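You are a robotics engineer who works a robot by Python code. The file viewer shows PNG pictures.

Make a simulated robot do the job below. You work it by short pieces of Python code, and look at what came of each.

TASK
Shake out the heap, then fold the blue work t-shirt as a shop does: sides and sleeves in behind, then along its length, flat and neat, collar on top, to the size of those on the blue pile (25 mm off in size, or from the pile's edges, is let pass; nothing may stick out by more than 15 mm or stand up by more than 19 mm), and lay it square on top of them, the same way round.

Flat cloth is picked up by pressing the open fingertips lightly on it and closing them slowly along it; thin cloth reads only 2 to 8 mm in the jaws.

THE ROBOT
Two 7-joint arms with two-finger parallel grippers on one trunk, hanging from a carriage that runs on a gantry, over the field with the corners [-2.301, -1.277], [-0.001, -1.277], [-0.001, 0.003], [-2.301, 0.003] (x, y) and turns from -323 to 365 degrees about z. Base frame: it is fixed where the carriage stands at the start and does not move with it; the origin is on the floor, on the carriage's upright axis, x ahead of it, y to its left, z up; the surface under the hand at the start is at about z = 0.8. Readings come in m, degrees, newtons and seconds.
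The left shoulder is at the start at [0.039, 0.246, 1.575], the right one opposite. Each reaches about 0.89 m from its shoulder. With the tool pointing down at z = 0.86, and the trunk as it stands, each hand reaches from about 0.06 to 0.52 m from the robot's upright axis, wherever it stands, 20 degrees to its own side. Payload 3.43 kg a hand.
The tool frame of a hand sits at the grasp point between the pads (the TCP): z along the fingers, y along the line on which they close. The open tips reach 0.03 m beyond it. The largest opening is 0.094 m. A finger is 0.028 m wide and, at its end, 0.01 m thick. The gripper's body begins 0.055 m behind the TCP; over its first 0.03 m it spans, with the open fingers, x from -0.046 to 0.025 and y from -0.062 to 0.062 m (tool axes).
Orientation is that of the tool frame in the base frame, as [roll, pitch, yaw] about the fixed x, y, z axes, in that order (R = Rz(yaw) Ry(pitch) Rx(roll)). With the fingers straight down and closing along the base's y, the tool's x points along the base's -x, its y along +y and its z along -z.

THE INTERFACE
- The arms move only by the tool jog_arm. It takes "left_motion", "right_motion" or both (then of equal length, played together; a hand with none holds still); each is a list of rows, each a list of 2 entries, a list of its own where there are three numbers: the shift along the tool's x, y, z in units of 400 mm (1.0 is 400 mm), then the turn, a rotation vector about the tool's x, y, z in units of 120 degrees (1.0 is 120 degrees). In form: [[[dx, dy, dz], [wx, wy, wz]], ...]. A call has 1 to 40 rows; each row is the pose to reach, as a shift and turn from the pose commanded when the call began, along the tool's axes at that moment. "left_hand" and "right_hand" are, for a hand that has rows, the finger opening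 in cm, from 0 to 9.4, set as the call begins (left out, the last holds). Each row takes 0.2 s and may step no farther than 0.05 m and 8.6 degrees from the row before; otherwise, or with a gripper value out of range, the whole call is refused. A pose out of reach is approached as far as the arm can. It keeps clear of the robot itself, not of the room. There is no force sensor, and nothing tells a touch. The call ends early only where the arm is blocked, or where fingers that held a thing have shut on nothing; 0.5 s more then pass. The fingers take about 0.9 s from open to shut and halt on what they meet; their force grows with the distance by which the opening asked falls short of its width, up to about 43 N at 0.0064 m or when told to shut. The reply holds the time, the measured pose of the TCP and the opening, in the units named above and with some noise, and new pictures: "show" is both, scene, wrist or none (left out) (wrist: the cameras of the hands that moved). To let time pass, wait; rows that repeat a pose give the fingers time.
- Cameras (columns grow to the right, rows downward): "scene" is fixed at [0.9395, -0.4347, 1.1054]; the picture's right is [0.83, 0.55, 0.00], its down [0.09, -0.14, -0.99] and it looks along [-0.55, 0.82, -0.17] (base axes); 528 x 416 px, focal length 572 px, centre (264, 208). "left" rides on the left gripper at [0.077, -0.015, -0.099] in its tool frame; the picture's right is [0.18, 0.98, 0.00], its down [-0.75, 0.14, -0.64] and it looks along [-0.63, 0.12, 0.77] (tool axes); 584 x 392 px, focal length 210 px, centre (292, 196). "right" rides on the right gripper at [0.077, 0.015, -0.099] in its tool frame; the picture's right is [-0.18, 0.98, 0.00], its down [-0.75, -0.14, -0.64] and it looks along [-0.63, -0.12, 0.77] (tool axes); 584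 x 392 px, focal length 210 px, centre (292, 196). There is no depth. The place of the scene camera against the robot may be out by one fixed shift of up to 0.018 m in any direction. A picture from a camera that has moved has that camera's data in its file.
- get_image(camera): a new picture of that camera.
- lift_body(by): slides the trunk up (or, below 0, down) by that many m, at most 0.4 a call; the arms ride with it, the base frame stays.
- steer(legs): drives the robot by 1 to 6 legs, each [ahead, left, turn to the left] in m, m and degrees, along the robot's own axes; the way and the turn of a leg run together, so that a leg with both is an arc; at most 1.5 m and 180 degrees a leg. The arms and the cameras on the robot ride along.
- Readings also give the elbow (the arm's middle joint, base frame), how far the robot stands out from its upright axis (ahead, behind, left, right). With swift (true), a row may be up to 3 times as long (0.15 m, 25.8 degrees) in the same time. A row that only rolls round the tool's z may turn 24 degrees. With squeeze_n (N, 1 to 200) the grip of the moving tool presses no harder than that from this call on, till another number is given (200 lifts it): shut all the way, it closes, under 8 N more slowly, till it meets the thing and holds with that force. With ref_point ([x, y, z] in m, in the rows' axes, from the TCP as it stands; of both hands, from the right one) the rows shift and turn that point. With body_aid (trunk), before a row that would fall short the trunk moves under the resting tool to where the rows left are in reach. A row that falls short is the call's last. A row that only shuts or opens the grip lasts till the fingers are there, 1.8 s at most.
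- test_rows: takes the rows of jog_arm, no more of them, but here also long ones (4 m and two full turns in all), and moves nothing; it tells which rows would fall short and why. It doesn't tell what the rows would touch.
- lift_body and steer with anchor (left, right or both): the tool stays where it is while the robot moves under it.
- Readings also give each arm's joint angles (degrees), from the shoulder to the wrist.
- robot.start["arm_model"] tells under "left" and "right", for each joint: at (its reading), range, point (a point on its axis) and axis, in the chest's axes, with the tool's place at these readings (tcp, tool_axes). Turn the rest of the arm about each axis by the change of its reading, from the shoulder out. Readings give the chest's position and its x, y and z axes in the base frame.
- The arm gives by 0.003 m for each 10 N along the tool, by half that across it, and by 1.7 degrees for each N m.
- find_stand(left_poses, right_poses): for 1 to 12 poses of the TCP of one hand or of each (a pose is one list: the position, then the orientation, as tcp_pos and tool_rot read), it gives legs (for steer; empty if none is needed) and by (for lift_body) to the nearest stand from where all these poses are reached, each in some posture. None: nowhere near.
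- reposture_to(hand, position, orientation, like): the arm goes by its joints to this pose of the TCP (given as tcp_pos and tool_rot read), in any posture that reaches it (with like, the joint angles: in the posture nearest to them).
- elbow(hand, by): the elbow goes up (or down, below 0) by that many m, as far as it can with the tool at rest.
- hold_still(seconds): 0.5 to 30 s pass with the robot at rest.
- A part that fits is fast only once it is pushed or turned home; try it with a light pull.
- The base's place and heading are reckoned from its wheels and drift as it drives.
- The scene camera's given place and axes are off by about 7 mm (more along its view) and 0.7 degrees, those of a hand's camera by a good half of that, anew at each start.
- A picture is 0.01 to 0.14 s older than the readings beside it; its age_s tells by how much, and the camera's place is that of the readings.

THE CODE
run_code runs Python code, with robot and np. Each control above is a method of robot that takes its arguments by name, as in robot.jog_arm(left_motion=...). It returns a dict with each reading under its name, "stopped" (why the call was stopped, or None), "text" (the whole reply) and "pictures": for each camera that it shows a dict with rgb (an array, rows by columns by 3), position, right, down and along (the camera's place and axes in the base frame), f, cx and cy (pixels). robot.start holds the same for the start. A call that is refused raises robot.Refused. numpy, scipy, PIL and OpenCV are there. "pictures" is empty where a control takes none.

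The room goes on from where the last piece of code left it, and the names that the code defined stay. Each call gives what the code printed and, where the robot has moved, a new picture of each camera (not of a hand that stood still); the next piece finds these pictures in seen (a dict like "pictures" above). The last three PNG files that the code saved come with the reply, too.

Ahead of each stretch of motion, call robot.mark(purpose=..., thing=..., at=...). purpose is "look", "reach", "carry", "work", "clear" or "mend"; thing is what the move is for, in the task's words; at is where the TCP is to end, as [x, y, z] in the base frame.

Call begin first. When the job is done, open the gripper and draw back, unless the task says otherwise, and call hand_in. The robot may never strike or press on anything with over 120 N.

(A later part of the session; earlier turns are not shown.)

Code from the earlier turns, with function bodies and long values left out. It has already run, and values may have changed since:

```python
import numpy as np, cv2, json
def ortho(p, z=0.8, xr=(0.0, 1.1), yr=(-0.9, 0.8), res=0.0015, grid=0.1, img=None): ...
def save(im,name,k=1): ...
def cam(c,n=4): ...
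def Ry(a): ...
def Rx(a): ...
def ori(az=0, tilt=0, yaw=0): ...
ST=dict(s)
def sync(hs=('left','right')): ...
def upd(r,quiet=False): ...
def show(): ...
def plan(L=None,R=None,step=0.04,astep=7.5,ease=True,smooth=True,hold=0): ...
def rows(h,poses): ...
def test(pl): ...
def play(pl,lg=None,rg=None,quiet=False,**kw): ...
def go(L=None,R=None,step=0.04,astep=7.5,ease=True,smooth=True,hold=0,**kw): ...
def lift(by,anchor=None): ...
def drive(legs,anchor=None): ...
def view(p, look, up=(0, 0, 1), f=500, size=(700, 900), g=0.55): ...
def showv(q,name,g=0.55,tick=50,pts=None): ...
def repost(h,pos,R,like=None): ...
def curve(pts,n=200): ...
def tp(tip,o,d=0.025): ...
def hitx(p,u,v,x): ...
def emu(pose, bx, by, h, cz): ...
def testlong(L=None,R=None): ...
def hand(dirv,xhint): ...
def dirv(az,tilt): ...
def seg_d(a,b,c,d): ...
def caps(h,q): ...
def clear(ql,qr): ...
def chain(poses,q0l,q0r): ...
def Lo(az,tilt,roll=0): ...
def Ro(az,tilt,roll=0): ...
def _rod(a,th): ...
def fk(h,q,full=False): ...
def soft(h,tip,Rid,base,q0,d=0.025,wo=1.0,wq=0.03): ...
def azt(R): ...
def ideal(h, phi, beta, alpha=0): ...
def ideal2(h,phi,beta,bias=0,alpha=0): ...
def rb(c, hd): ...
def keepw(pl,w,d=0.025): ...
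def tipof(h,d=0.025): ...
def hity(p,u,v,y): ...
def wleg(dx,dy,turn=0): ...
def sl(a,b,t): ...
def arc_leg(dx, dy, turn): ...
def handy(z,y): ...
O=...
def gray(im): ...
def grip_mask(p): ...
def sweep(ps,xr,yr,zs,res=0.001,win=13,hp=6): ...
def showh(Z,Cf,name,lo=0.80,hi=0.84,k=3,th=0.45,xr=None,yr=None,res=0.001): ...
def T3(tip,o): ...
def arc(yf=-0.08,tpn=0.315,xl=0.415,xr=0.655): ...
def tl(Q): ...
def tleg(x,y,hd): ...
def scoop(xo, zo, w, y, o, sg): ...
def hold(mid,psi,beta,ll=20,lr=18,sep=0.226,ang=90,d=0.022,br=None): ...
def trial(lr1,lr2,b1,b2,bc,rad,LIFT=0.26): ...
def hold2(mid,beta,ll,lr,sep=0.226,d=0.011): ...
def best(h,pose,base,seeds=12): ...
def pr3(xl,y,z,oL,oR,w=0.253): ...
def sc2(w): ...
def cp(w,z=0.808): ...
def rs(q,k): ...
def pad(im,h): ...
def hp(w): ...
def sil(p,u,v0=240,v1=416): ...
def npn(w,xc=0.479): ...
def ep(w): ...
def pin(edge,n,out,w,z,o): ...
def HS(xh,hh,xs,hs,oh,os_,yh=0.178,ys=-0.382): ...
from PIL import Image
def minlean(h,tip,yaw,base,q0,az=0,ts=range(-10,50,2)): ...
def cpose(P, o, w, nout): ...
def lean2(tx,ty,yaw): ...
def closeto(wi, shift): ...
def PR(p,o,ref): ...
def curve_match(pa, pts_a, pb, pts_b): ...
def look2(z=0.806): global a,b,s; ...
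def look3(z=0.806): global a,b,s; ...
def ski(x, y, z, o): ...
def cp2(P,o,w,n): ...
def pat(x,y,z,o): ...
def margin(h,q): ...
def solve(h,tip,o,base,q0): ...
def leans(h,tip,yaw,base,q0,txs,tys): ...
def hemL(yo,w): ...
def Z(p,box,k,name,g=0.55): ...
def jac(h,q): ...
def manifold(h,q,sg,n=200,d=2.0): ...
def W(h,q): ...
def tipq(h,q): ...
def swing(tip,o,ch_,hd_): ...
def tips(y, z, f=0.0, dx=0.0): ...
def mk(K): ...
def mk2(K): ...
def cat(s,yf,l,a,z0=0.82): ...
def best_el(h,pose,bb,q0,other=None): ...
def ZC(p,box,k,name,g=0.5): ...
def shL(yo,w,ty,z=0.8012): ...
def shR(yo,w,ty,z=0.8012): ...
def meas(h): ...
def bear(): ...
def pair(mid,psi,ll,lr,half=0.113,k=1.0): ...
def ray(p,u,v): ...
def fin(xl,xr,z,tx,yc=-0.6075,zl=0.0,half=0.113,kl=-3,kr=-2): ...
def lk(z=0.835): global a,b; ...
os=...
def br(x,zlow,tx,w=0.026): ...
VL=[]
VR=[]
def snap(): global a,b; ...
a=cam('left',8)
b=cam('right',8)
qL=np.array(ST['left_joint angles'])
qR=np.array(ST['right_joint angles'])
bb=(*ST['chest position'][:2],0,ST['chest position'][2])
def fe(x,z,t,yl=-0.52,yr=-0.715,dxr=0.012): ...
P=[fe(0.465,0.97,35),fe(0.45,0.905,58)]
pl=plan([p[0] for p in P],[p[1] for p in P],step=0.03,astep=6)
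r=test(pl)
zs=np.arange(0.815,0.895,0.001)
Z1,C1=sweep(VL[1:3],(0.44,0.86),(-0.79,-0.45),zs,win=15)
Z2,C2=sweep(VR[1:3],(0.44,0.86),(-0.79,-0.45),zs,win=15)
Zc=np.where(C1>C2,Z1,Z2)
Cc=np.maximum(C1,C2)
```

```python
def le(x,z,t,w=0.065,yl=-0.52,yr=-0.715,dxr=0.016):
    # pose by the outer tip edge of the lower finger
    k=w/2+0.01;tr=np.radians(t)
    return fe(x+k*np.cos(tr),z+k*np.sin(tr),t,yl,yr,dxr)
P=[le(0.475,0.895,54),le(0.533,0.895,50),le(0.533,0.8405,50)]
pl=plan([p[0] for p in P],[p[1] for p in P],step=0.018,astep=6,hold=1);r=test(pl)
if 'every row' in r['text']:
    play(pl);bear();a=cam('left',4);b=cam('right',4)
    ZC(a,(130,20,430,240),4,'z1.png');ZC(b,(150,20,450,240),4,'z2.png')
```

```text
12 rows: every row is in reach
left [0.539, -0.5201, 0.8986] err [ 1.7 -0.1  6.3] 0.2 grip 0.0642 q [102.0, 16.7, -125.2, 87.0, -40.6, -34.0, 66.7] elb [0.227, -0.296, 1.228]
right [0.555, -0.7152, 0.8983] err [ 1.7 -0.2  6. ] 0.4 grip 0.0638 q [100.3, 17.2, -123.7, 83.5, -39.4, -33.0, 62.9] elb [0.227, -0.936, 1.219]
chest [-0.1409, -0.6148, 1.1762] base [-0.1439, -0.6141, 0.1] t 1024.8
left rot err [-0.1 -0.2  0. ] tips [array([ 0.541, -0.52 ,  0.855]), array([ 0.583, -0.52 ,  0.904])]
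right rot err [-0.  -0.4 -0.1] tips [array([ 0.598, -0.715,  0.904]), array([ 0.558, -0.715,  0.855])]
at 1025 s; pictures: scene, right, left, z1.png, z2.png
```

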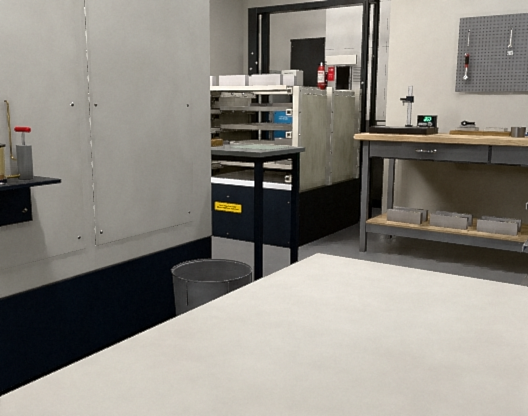

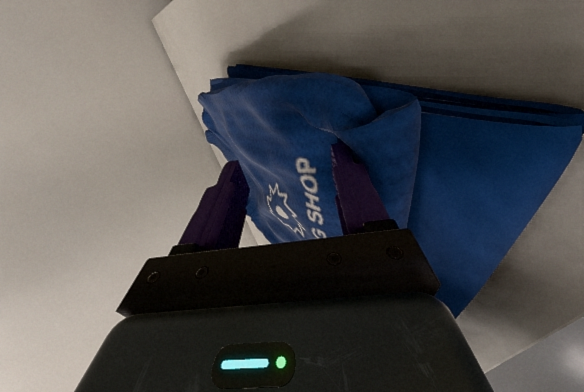

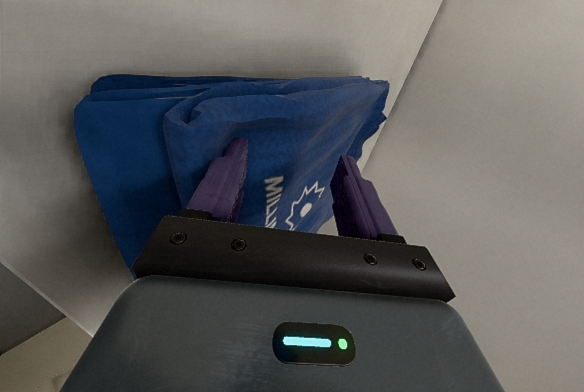

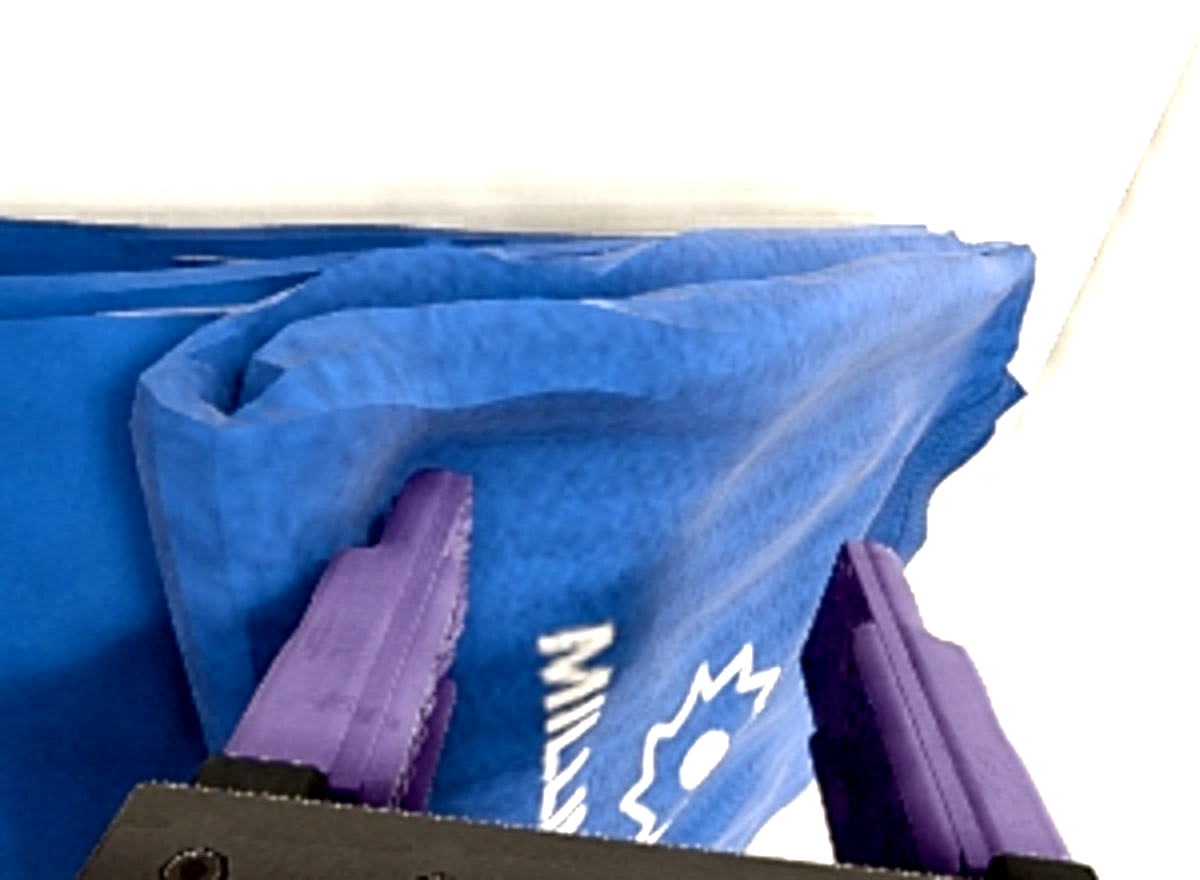

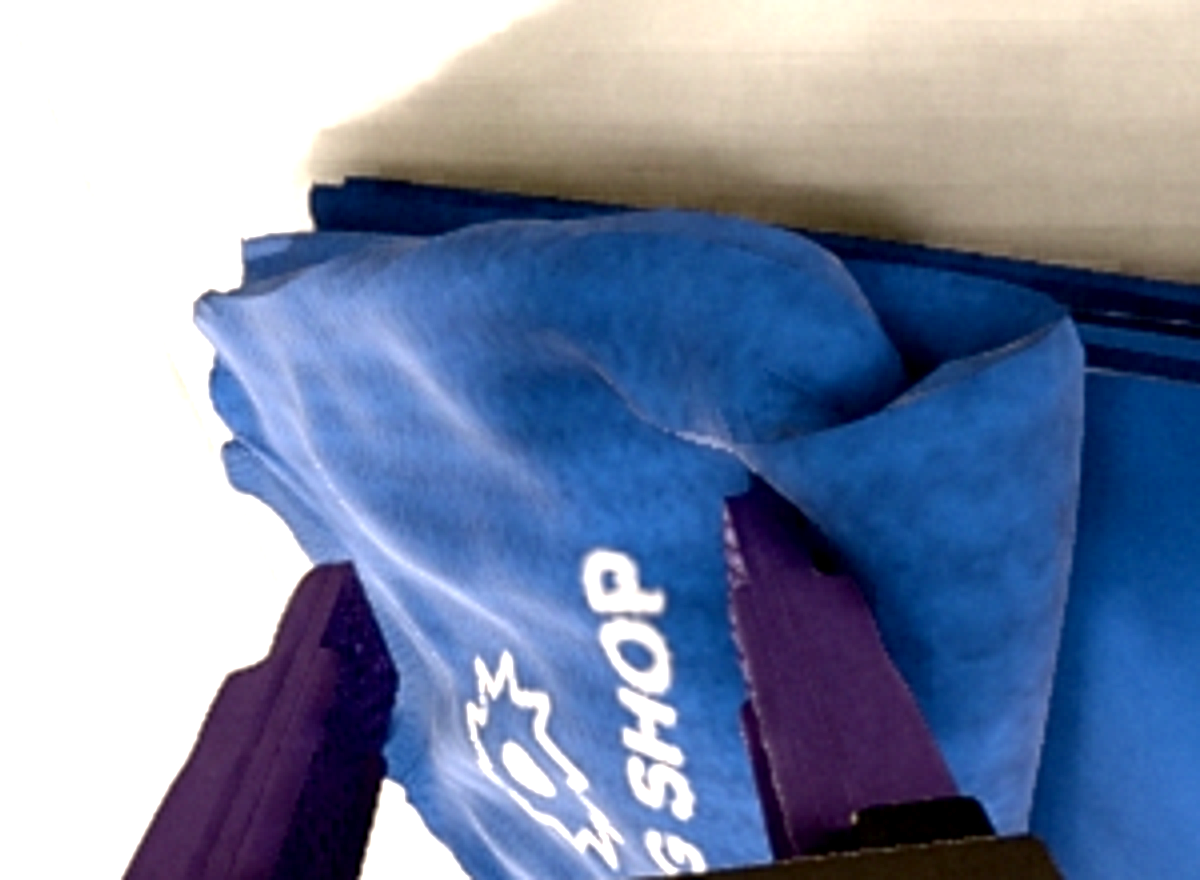

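```python
a0,b0=a,b
P=[le(0.533,0.8465,50)]
go([P[0][0]],[P[0][1]],step=0.01,hold=1);bear()
P=[le(0.516,0.8465,50,dxr=0.009)]
pl=plan([p[0] for p in P],[p[1] for p in P],step=0.005,astep=6,hold=1);r=test(pl)
if 'every row' in r['text']:
    play(pl);bear();a=cam('left',4);b=cam('right',4)
    ims=[]
    for p in(a0,a): O(p,'o1.png',xr=(0.43,0.86),yr=(-0.60,-0.45),res=0.0005,z=0.845);ims.append(np.array(Image.open('o1.png')))
    for p in(b0,b): O(p,'o1.png',xr=(0.43,0.86),yr=(-0.79,-0.64),res=0.0005,z=0.845);ims.append(np.array(Image.open('o1.png')))
    os.remove('o1.png');save(np.hstack(ims),'oo.png')
```

```text
left [0.5389, -0.52, 0.9002] err [1.6 0.  1.9] 0.2 grip 0.0649 q [102.2, 16.9, -124.9, 87.1, -40.9, -33.9, 66.6] elb [0.226, -0.295, 1.228]
right [0.5547, -0.7155, 0.9003] err [ 1.4 -0.5  2. ] 0.3 grip 0.0645 q [100.6, 17.4, -123.5, 83.7, -39.7, -32.8, 62.8] elb [0.227, -0.938, 1.219]
chest [-0.1411, -0.6148, 1.1754] base [-0.1437, -0.6141, 0.1] t 1025.7
left rot err [-0.1 -0.2  0. ] tips [array([ 0.541, -0.52 ,  0.856]), array([ 0.583, -0.52 ,  0.906])]
right rot err [-0.  -0.3  0. ] tips [array([ 0.598, -0.716,  0.906]), array([ 0.557, -0.716,  0.856])]
7 rows: every row is in reach
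left [0.5228, -0.5201, 0.9004] err [ 2.5 -0.1  2.1] 0.4 grip 0.0649 q [102.5, 18.0, -124.4, 91.0, -42.4, -36.5, 68.4] elb [0.225, -0.289, 1.23]
right [0.532, -0.7159, 0.9011] err [ 2.7 -0.9  2.8] 0.3 grip 0.0645 q [101.1, 19.3, -122.7, 89.3, -41.8, -36.0, 65.1] elb [0.224, -0.948, 1.223]
chest [-0.1408, -0.615, 1.1758] base [-0.1438, -0.6141, 0.1] t 1027.2
left rot err [-0.1 -0.4  0. ] tips [array([ 0.525, -0.52 ,  0.856]), array([ 0.567, -0.52 ,  0.906])]
right rot err [ 0.1 -0.3 -0. ] tips [array([ 0.576, -0.716,  0.907]), array([ 0.534, -0.716,  0.857])]
at 1027 s; pictures: scene, right, left, oo.png
```

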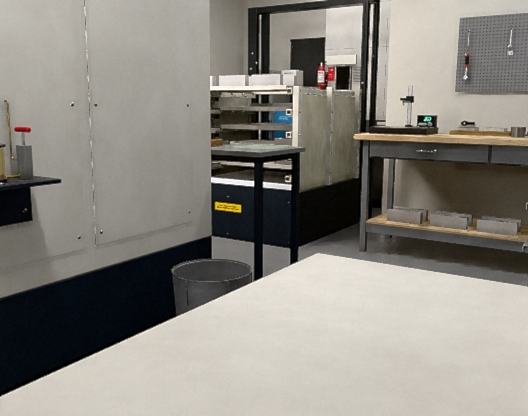

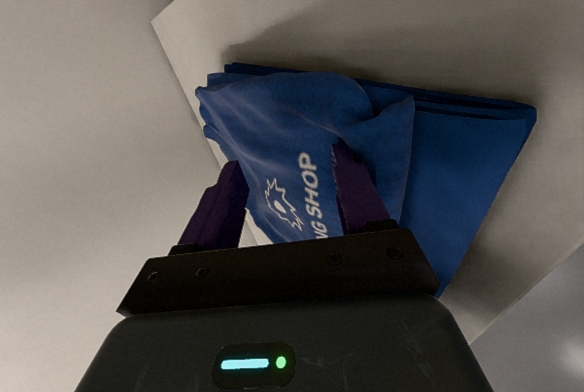

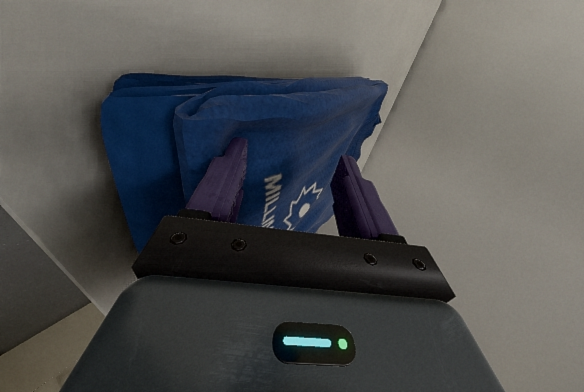

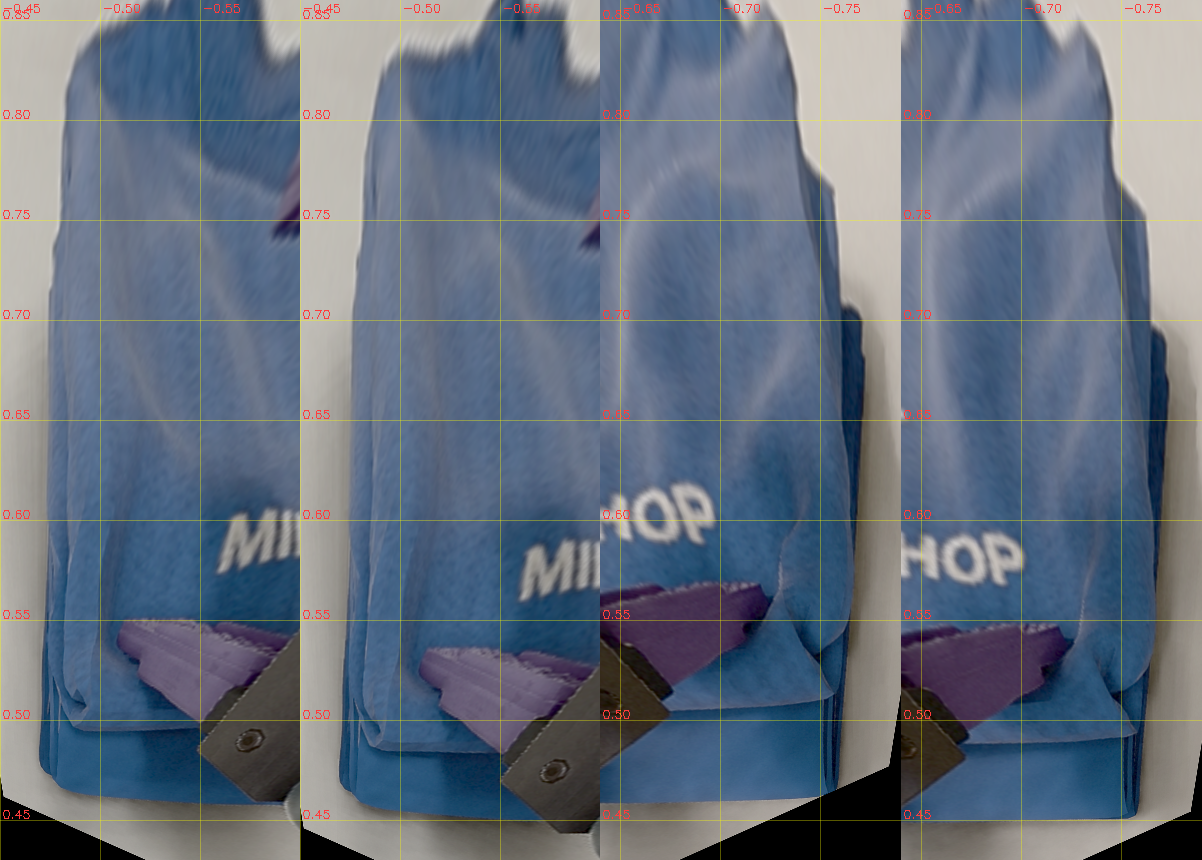

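```python
ims=[]
for p in(VL[3],a0,a): O(p,'o1.png',xr=(0.39,0.56),yr=(-0.58,-0.45),res=0.00033,z=0.8005,grid=0.02);ims.append(np.array(Image.open('o1.png')))
i1=np.hstack(ims);ims=[]
for p in(VR[3],b0,b): O(p,'o1.png',xr=(0.39,0.56),yr=(-0.79,-0.66),res=0.00033,z=0.8005,grid=0.02);ims.append(np.array(Image.open('o1.png')))
i2=np.hstack(ims);w_=min(i1.shape[1],i2.shape[1])
os.remove('o1.png');save(np.vstack([i1[:,:w_],i2[:,:w_]]),'oo.png')
print([p['position'] for p in(VL[3],a0,a,VR[3],b0,b)])
```

```text
[array([ 0.332, -0.442,  0.962]), array([ 0.453, -0.441,  0.951]), array([ 0.436, -0.441,  0.953]), array([ 0.344, -0.795,  0.959]), array([ 0.468, -0.794,  0.948]), array([ 0.445, -0.795,  0.951])]
at 1027 s; pictures: oo.png
```

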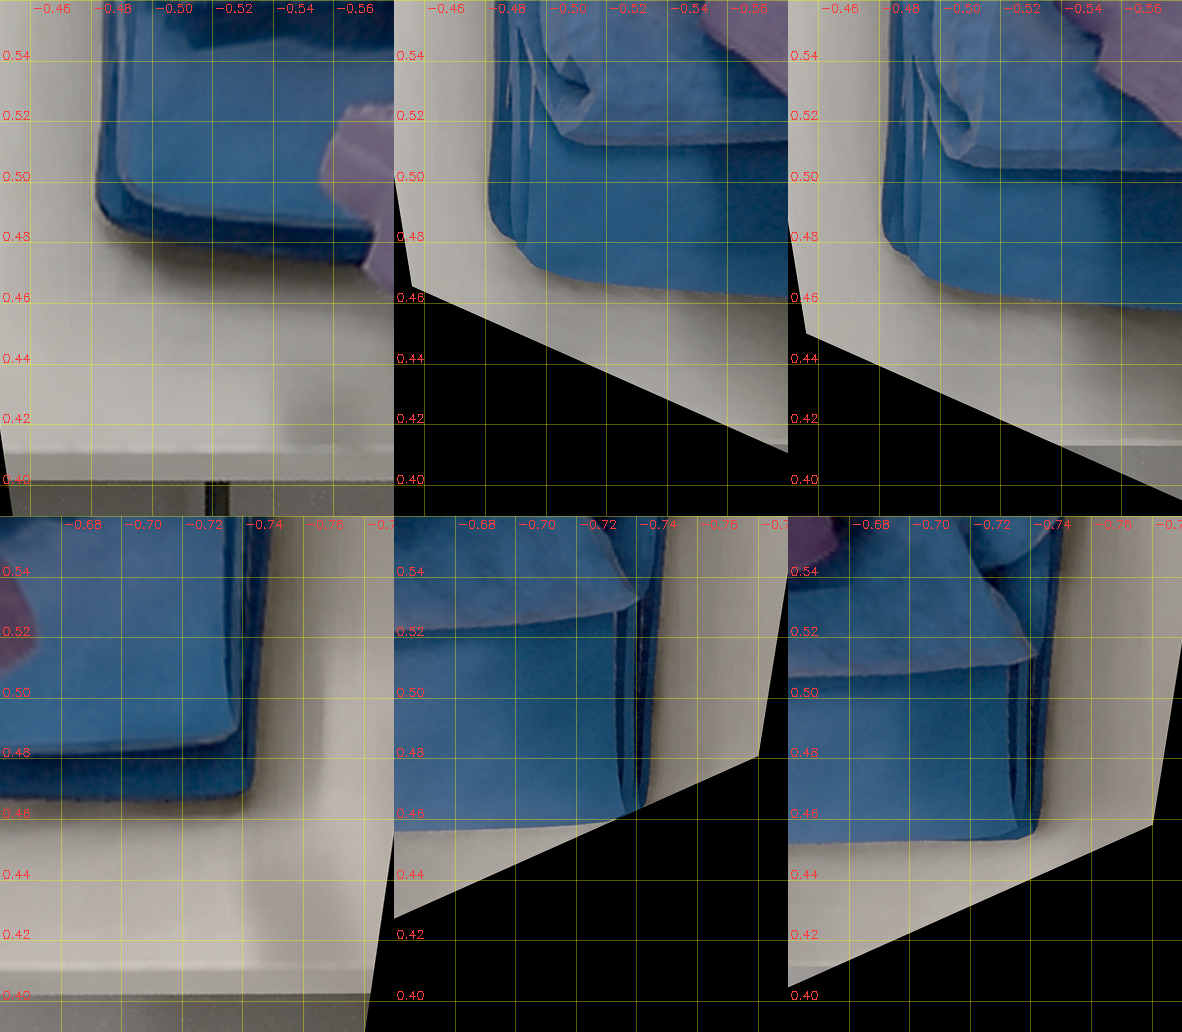

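```python
P=[le(0.516,0.885,50,dxr=0.009),le(0.47,0.888,56,dxr=0.007),le(0.455,0.85,62,dxr=0.005)]
pl=plan([p[0] for p in P],[p[1] for p in P],step=0.018,astep=6);r=test(pl)
if 'every row' in r['text']:
    play(pl);a=cam('left',4);b=cam('right',4)
    ZC(a,(180,20,430,240),4,'z1.png');ZC(b,(150,20,400,240),4,'z2.png')
```

```text
9 rows: every row is in reach
left [0.45, -0.5206, 0.9018] err [ 1.5 -0.6  0.2] 0.3 grip 0.0651 q [102.6, 19.1, -127.3, 107.8, -46.9, -59.9, 80.9] elb [0.223, -0.281, 1.228]
right [0.4537, -0.7161, 0.9028] err [ 0.2 -1.1  1.2] 0.2 grip 0.0649 q [102.3, 21.2, -126.6, 107.8, -44.8, -59.5, 77.1] elb [0.22, -0.96, 1.226]
chest [-0.1417, -0.615, 1.1751] base [-0.1438, -0.6141, 0.1] t 1030.2
at 1030 s; pictures: scene, right, left, z1.png, z2.png
```

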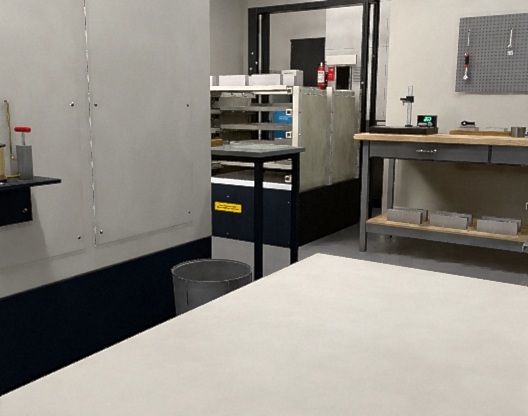

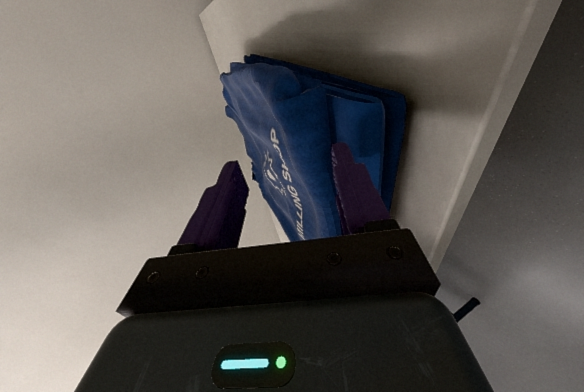

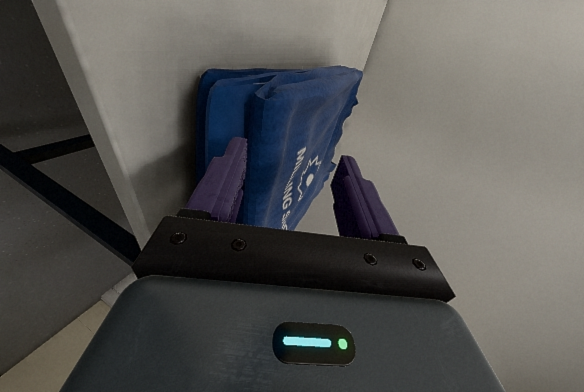

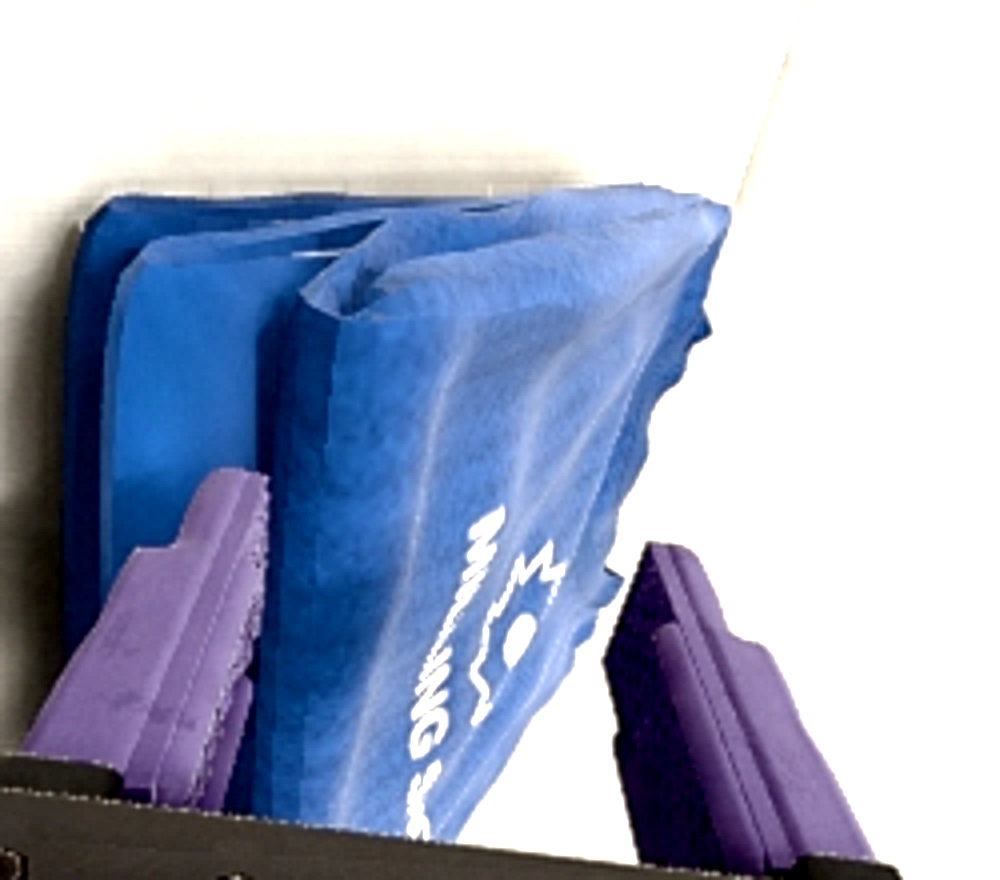

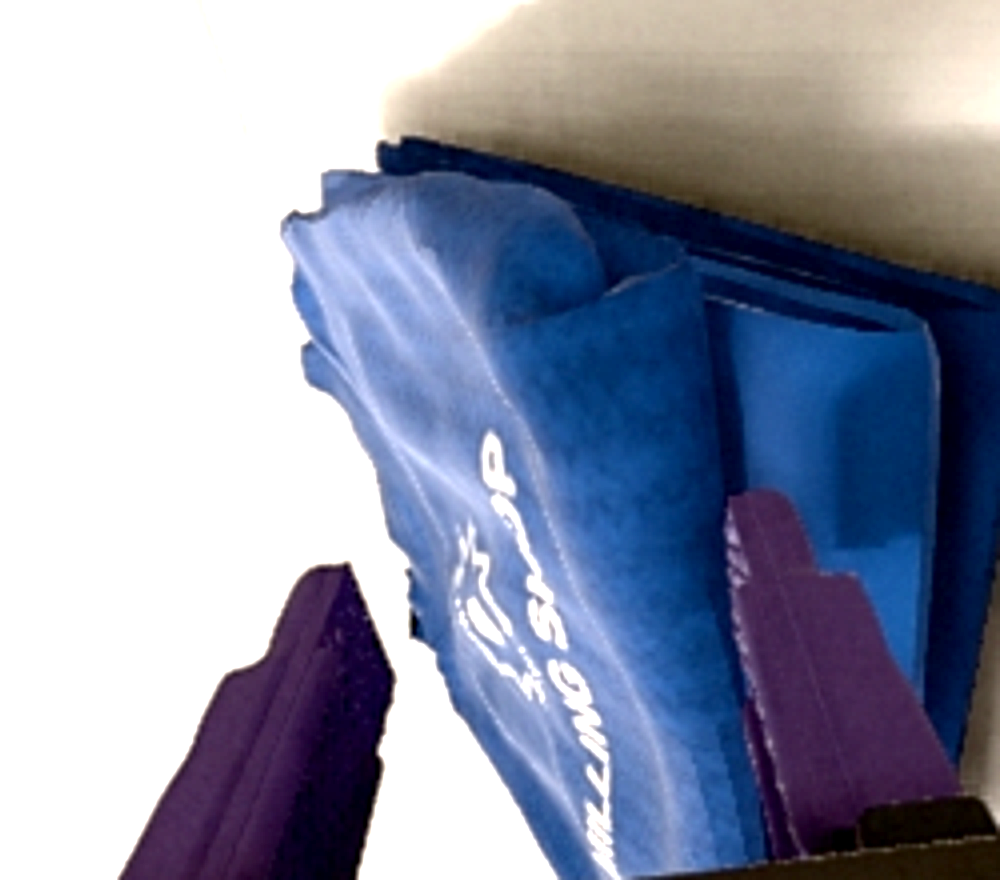

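```python
def sil(p,y,xs=np.arange(0.44,0.86,0.0005),zs=np.arange(0.80,0.91,0.0005)):
    # picture of the vertical plane at this y, as seen by the camera
    X,Zz=np.meshgrid(xs,zs[::-1]);Pw=np.stack([X,np.full_like(X,y),Zz],-1)-np.array(p['position'])
    d=Pw@np.array(p['along']);u=p['cx']+p['f']*(Pw@np.array(p['right']))/d;v=p['cy']+p['f']*(Pw@np.array(p['down']))/d
    im=cv2.remap(p['rgb'],u.astype(np.float32),v.astype(np.float32),cv2.INTER_CUBIC)
    im=(255*(im/255.)**0.5).astype(np.uint8).copy()
    for z in np.arange(0.81,0.91,0.01):
        r_=int((zs[-1]-z)/0.0005);cv2.line(im,(0,r_),(im.shape[1],r_),(255,255,0),1) if round(z*100)%2==0 else None;cv2.putText(im,f'{z:.2f}',(0,r_),0,0.35,(255,0,0),1)
    for x in np.arange(0.46,0.86,0.02):
        c_=int((x-xs[0])/0.0005);cv2.line(im,(c_,0),(c_,8),(255,0,0),1);cv2.putText(im,f'{x:.2f}',(c_-12,20),0,0.3,(255,0,0),1)
    return im
ims=[]
for z in(0.858,0.864,0.870):
    i1=ortho(a,z,(0.47,0.68),(-0.74,-0.50),0.0005,None,img=gray(a['rgb']));i2=ortho(b,z,(0.47,0.68),(-0.74,-0.50),0.0005,None,img=gray(b['rgb']))
    n=lambda i:np.clip(i/np.percentile(i,99)*255,0,255)
    ims.append(np.dstack([n(i1),n(i2),n(i2)]).astype(np.uint8))
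save(np.hstack(ims),'oo.png')
save(np.vstack([sil(VL[3],-0.485),sil(a,-0.485),sil(VR[3],-0.745),sil(b,-0.745)]),'s.png')
```

```text
at 1030 s; pictures: oo.png, s.png
```

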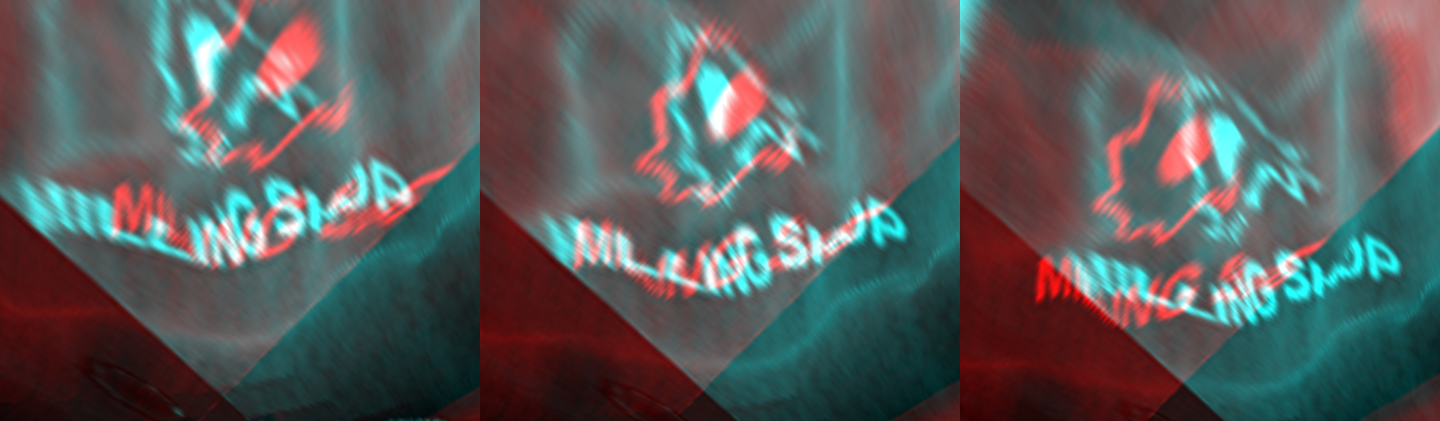

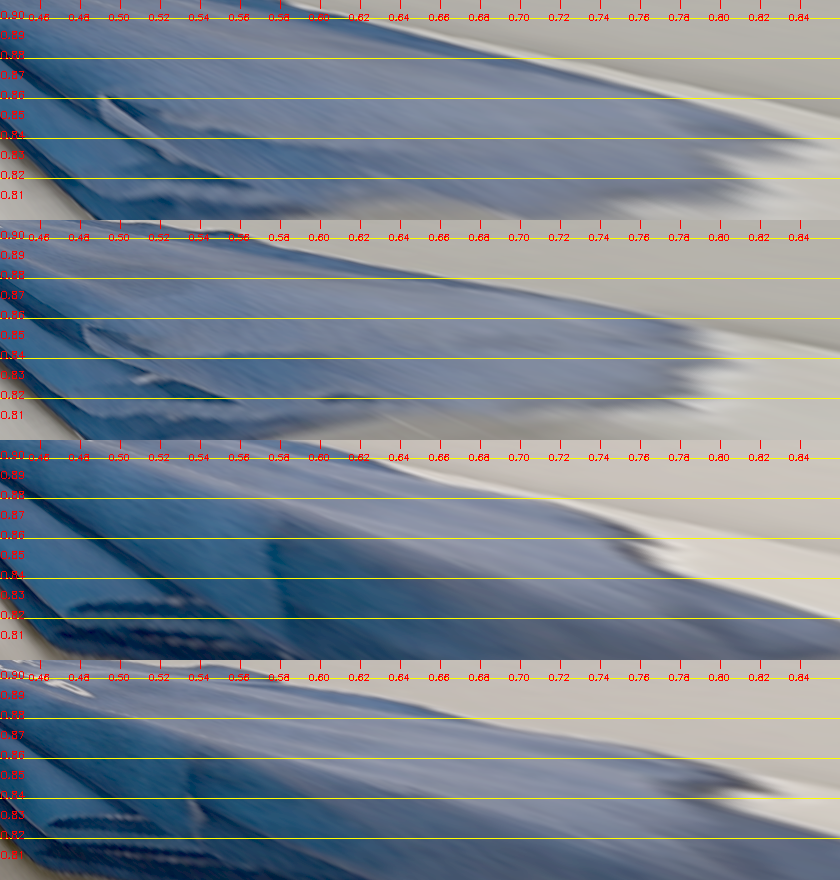

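```python
P=[le(0.466,0.838,72,w=0.065,dxr=0.007),le(0.469,0.829,72,w=0.065,dxr=0.007)]
Pt=[le(0.52,0.835,72,dxr=0.007),le(0.465,0.833,72,w=0.02,dxr=0.003),le(0.42,0.83,72,w=0.05,dxr=0.003)]
test(plan([p[0] for p in P+Pt],[p[1] for p in P+Pt],step=0.02,astep=6))
pl=plan([p[0] for p in P],[p[1] for p in P],step=0.008,astep=4,hold=1);r=test(pl)
if 'every row' in r['text']:
    play(pl);bear();a=cam('left',4);b=cam('right',4)
    ZC(a,(180,40,380,240),5,'z1.png');ZC(b,(200,40,400,240),5,'z2.png')
```

```text
12 rows: every row is in reach
6 rows: every row is in reach
left [0.4558, -0.521, 0.8843] err [ 2.2 -1.   5.6] 0.7 grip 0.0638 q [100.9, 13.7, -136.2, 105.1, -36.2, -72.4, 80.5] elb [0.231, -0.31, 1.217]
right [0.4622, -0.7156, 0.8839] err [ 1.6 -0.6  5.2] 0.5 grip 0.0636 q [101.3, 14.9, -137.4, 104.8, -31.0, -71.4, 75.6] elb [0.229, -0.928, 1.218]
chest [-0.1412, -0.6149, 1.1755] base [-0.1439, -0.6141, 0.1] t 1031.6
left rot err [ 0.  -0.7  0.2] tips [array([ 0.475, -0.521,  0.845]), array([ 0.494, -0.521,  0.906])]
right rot err [-0.1 -0.5 -0.2] tips [array([ 0.5  , -0.716,  0.905]), array([ 0.481, -0.716,  0.845])]
at 1032 s; pictures: scene, right, left, z1.png, z2.png
```

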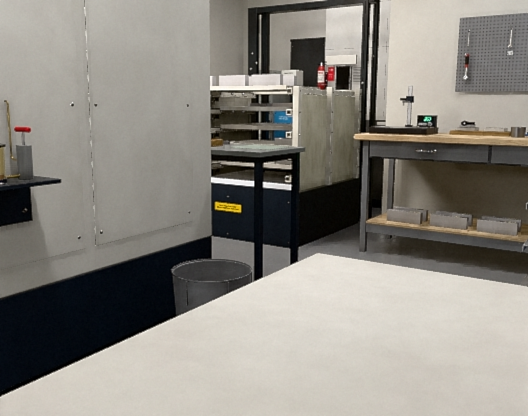

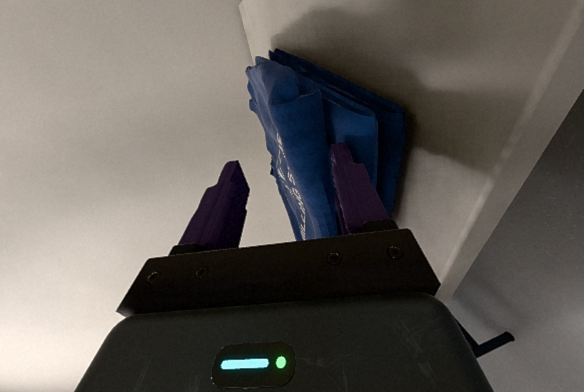

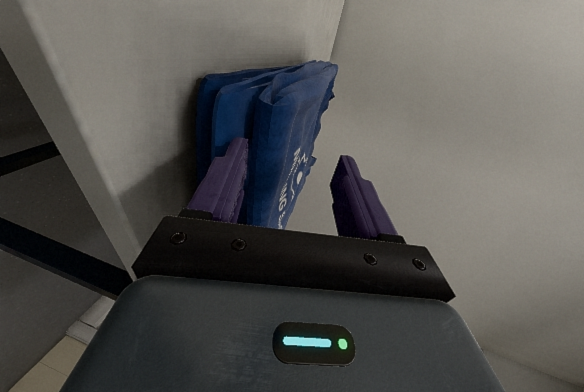

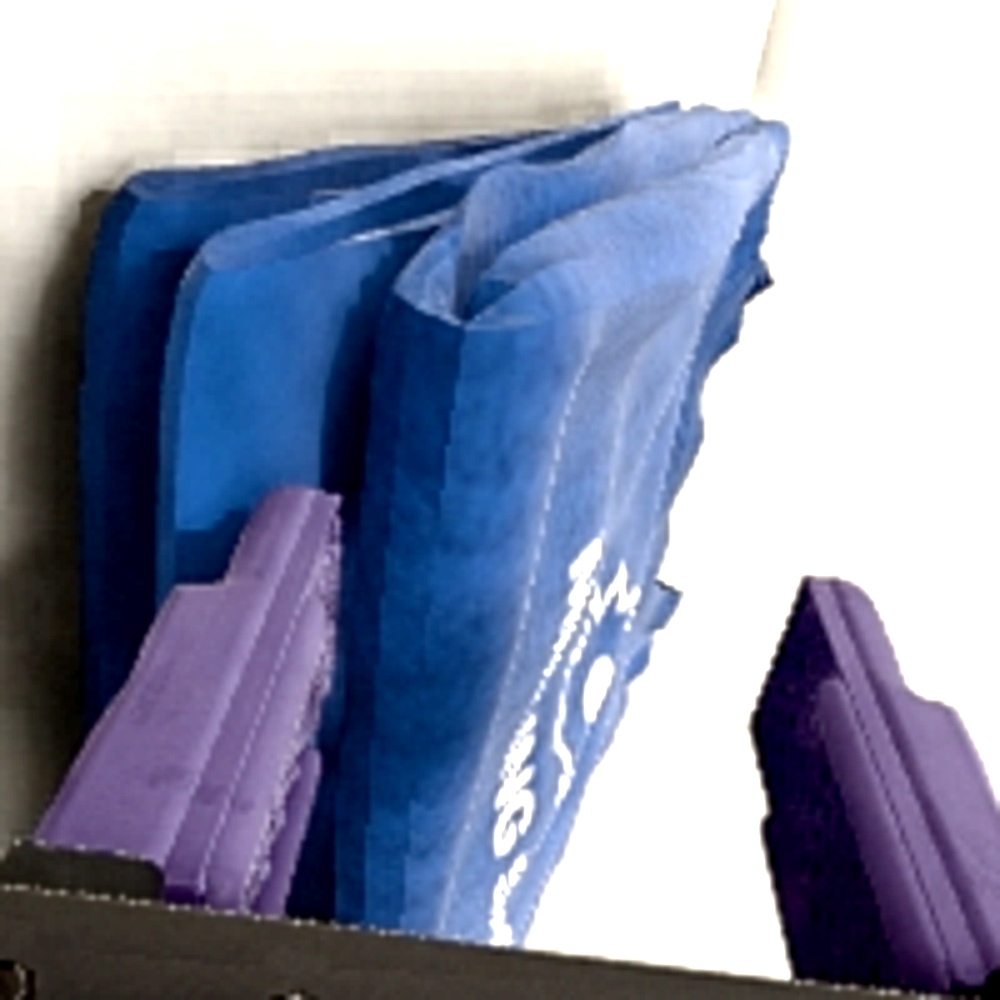

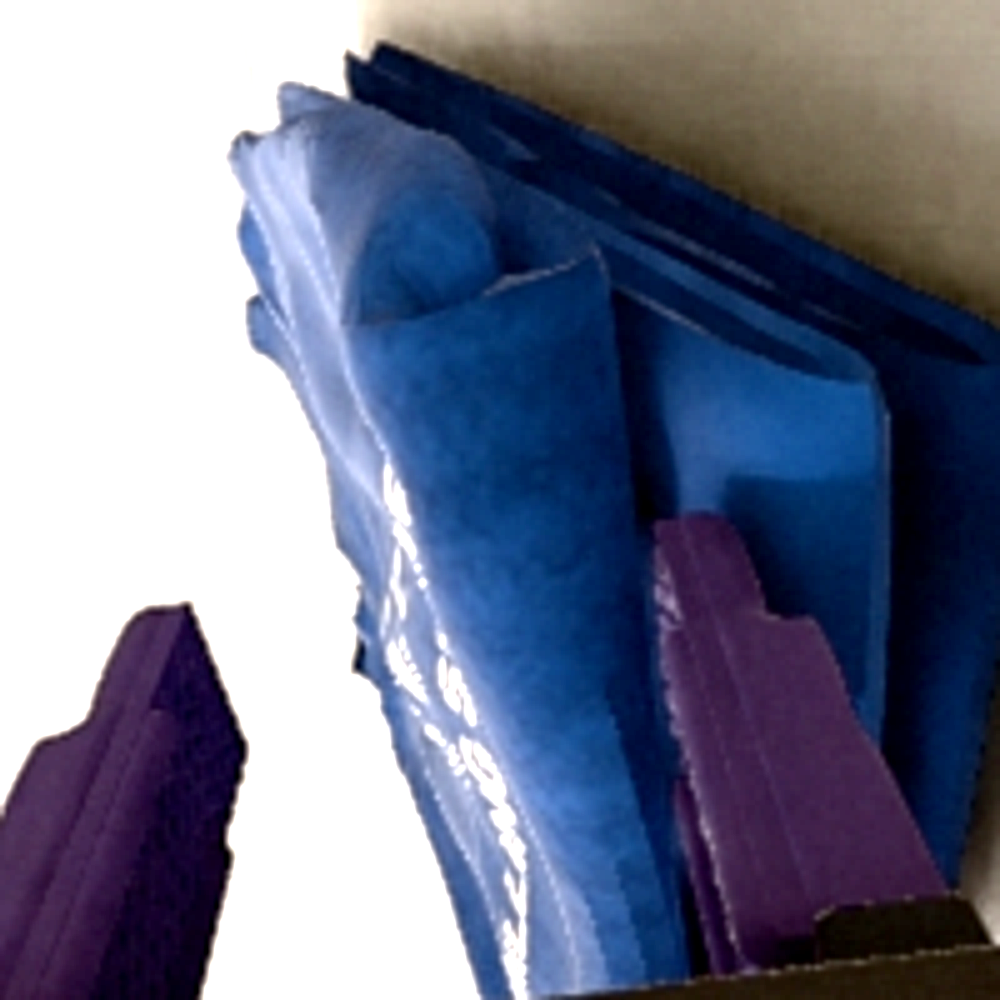

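```python
def sc(xo,w,t,zo=None,dxr=0.008,dz=0,yl=-0.52,yr=-0.715):
    if zo is None: zo=0.8358+0.01*np.sin(np.radians(t))
    return scoop(xo,zo+dz,w,yl,ori(0,t,-90),1),scoop(xo+dxr,zo+dz,w,yr,ori(0,t,90),1)
P=[le(0.463,0.862,66,dxr=0.007),sc(0.470,0.052,38,dz=0.04),sc(0.477,0.052,15,dz=0.035),sc(0.477,0.052,15)]
seqF=[(0.489,0.040,16),(0.500,0.029,20)]
pl=plan([p[0] for p in P],[p[1] for p in P],step=0.018,astep=7,hold=1);r=test(pl)
if 'every row' in r['text']:
    play(pl,lg=5.2,rg=5.2);bear();ims=[]
    def pic2():
        global a,b
        a=cam('left',3);b=cam('right',3)
        ZC(a,(200,85,380,235),3,'z1.png');ZC(b,(200,90,380,240),3,'z2.png')
        im=np.hstack([np.array(Image.open('z1.png')),np.array(Image.open('z2.png'))]);os.remove('z1.png');os.remove('z2.png');return im
    ims.append(pic2())
    for k in seqF:
        l,r_=sc(*k);go([l],[r_],step=0.02,hold=1,lg=k[1]*100,rg=k[1]*100,quiet=True);bear();ims.append(pic2())
    save(np.vstack(ims),'zz.png');show()
```

```text
14 rows: every row is in reach
left [0.4956, -0.521, 0.8755] err [ 1.3 -1.   1.4] 0.1 grip 0.0519 q [100.0, 11.7, -117.2, 70.0, -61.6, 4.6, 60.7] elb [0.233, -0.327, 1.218]
right [0.5026, -0.7157, 0.8751] err [ 0.3 -0.7  1. ] 0.0 grip 0.0517 q [98.3, 12.3, -114.7, 67.5, -63.3, 3.5, 57.6] elb [0.234, -0.906, 1.21]
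chest [-0.1416, -0.6149, 1.1742] base [-0.1438, -0.6141, 0.1] t 1034.7
left rot err [-0.1 -0.1  0. ] tips [array([ 0.478, -0.521,  0.84 ]), array([ 0.528, -0.521,  0.853])]
right rot err [-0. -0.  0.] tips [array([ 0.535, -0.716,  0.853]), array([ 0.485, -0.716,  0.839])]
left rot err [ 0.1 -0.2  0.1] tips [array([ 0.491, -0.52 ,  0.84 ]), array([ 0.529, -0.52 ,  0.851])]
right rot err [-0.1  0.2 -0. ] tips [array([ 0.536, -0.716,  0.851]), array([ 0.498, -0.716,  0.84 ])]
left rot err [-0.1 -0.1  0.2] tips [array([ 0.502, -0.52 ,  0.841]), array([ 0.528, -0.52 ,  0.85 ])]
right rot err [ 0.2 -0.   0. ] tips [array([ 0.535, -0.716,  0.85 ]), array([ 0.509, -0.716,  0.841])]
left [0.5045, -0.5204, 0.8738] err [ 1.1 -0.4  1.4] 0.2 grip 0.0275 q [99.7, 13.0, -117.6, 72.6, -58.6, -1.2, 62.0] elb [0.232, -0.32, 1.218]
right [0.5119, -0.7164, 0.8736] err [ 0.5 -1.4  1.2] 0.2 grip 0.0279 q [98.5, 13.5, -116.1, 70.6, -59.1, -1.3, 59.3] elb [0.233, -0.913, 1.212]
chest [-0.1416, -0.6149, 1.1754] base [-0.1438, -0.6141, 0.1] t 1036.6
at 1037 s; pictures: scene, right, left, zz.png
```

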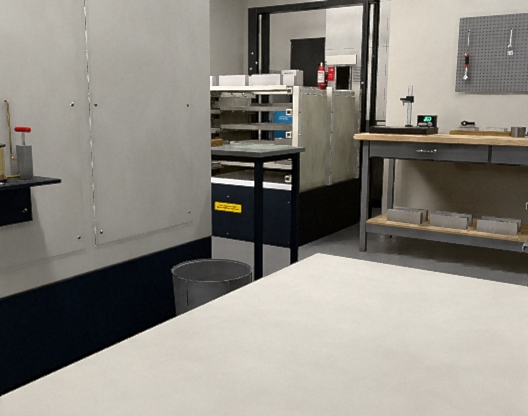

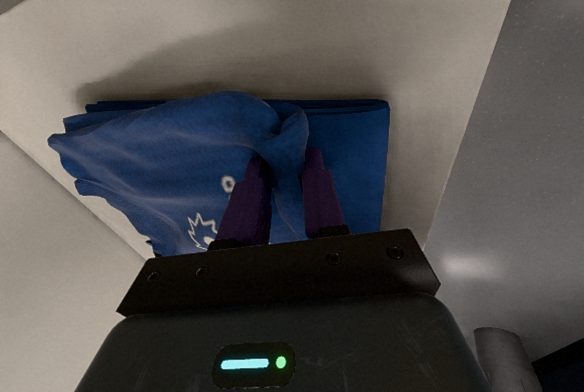

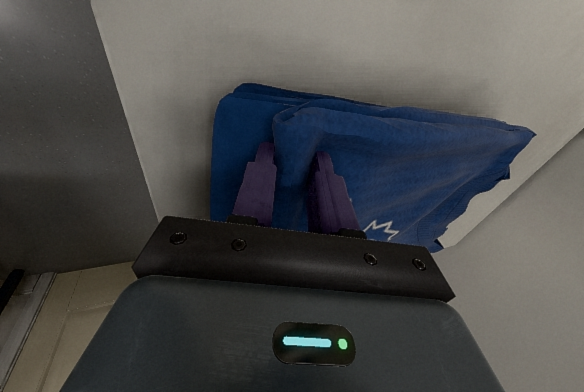

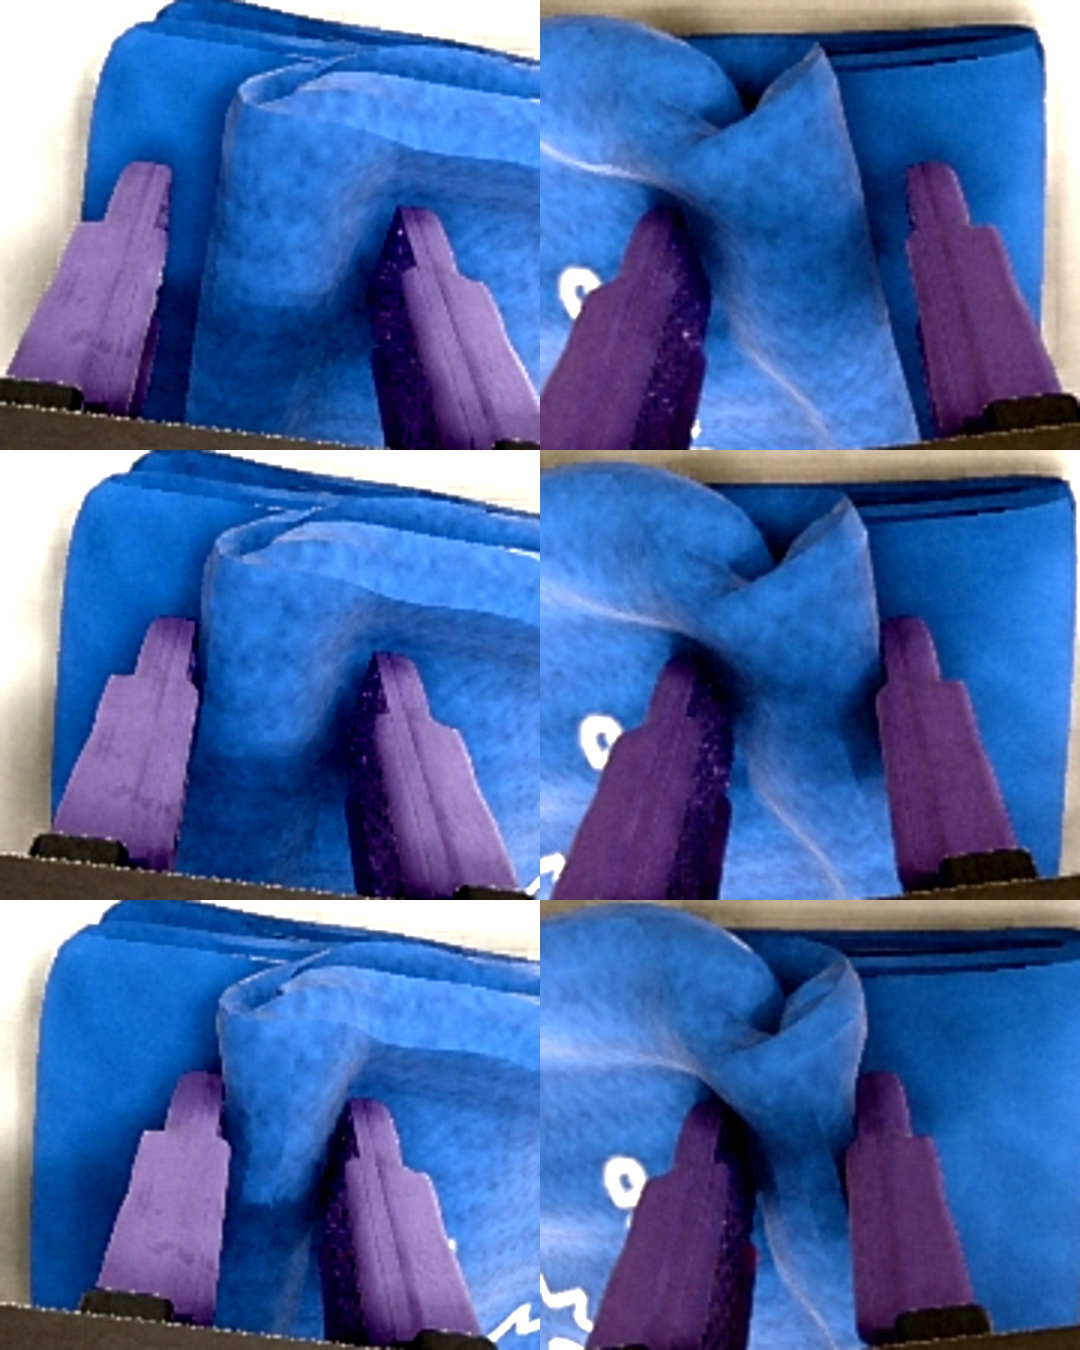

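```python
l,r_=sc(0.509,0.020,24);go([l],[r_],step=0.02,hold=1,lg=2.0,rg=2.0,quiet=True);bear()
go([(None,None)],[(None,None)],hold=4,lg=0,rg=0,squeeze_n=7);bear()
ims=[pic2()]
tL0=tipof('left',0.03);tR0=tipof('right',0.03);print(tL0,tR0)
def dg(dx,dz,t,k=1.1): return T3(tL0+[dx,0,dz],ori(0,t,-90)),T3(tR0+[dx*k,0,dz],ori(0,t,90))
P=[dg(-0.004,0.012,27),dg(-0.030,0.016,40)]
pl=plan([p[0] for p in P],[p[1] for p in P],step=0.008,astep=4);r=test(pl)
if 'every row' in r['text'] and min(ST['left_grip_width'],ST['right_grip_width'])>0.004:
    play(pl);ims.append(pic2())
save(np.vstack(ims),'zz.png')
ims=[]
O(a,'o1.png',xr=(0.42,0.86),yr=(-0.62,-0.45),res=0.0005,z=0.848);ims.append(np.array(Image.open('o1.png')))
O(b,'o1.png',xr=(0.42,0.86),yr=(-0.79,-0.62),res=0.0005,z=0.848);ims.append(np.array(Image.open('o1.png')))
os.remove('o1.png');save(np.hstack(ims),'oo.png')
```

```text
left rot err [ 0.1 -0.2  0.2] tips [array([ 0.511, -0.52 ,  0.842]), array([ 0.528, -0.52 ,  0.85 ])]
right rot err [-0.2 -0.1  0. ] tips [array([ 0.536, -0.716,  0.85 ]), array([ 0.519, -0.716,  0.842])]
left [0.5078, -0.5207, 0.8735] err [ 1.9 -0.7  2.2] 0.4 grip 0.0139 q [99.7, 14.2, -117.8, 75.9, -56.4, -6.7, 63.4] elb [0.231, -0.312, 1.217]
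right [0.515, -0.716, 0.8742] err [ 1.1 -1.   2.9] 0.4 grip 0.0176 q [98.6, 14.9, -116.3, 74.1, -56.9, -6.9, 60.9] elb [0.231, -0.921, 1.212]
chest [-0.1413, -0.615, 1.1754] base [-0.1438, -0.6141, 0.1] t 1039.4
left rot err [ 0.  -0.4  0.2] tips [array([ 0.514, -0.521,  0.843]), array([ 0.526, -0.521,  0.849])]
right rot err [-0.  -0.4 -0.1] tips [array([ 0.535, -0.716,  0.851]), array([ 0.519, -0.716,  0.843])]
[ 0.518 -0.52   0.844] [ 0.526 -0.715  0.844]
8 rows: every row is in reach
left [0.4702, -0.5204, 0.8837] err [ 1.3 -0.4  0.8] 0.1 grip 0.0103 q [102.3, 20.0, -120.6, 96.6, -51.9, -30.0, 73.4] elb [0.222, -0.278, 1.229]
right [0.4747, -0.7163, 0.8838] err [ 0.8 -1.3  0.9] 0.1 grip 0.0132 q [100.3, 21.9, -117.9, 95.9, -52.8, -31.2, 70.4] elb [0.22, -0.962, 1.219]
chest [-0.1415, -0.6148, 1.1752] base [-0.1438, -0.6141, 0.1] t 1041.5
at 1042 s; pictures: scene, right, left, zz.png, oo.png
```

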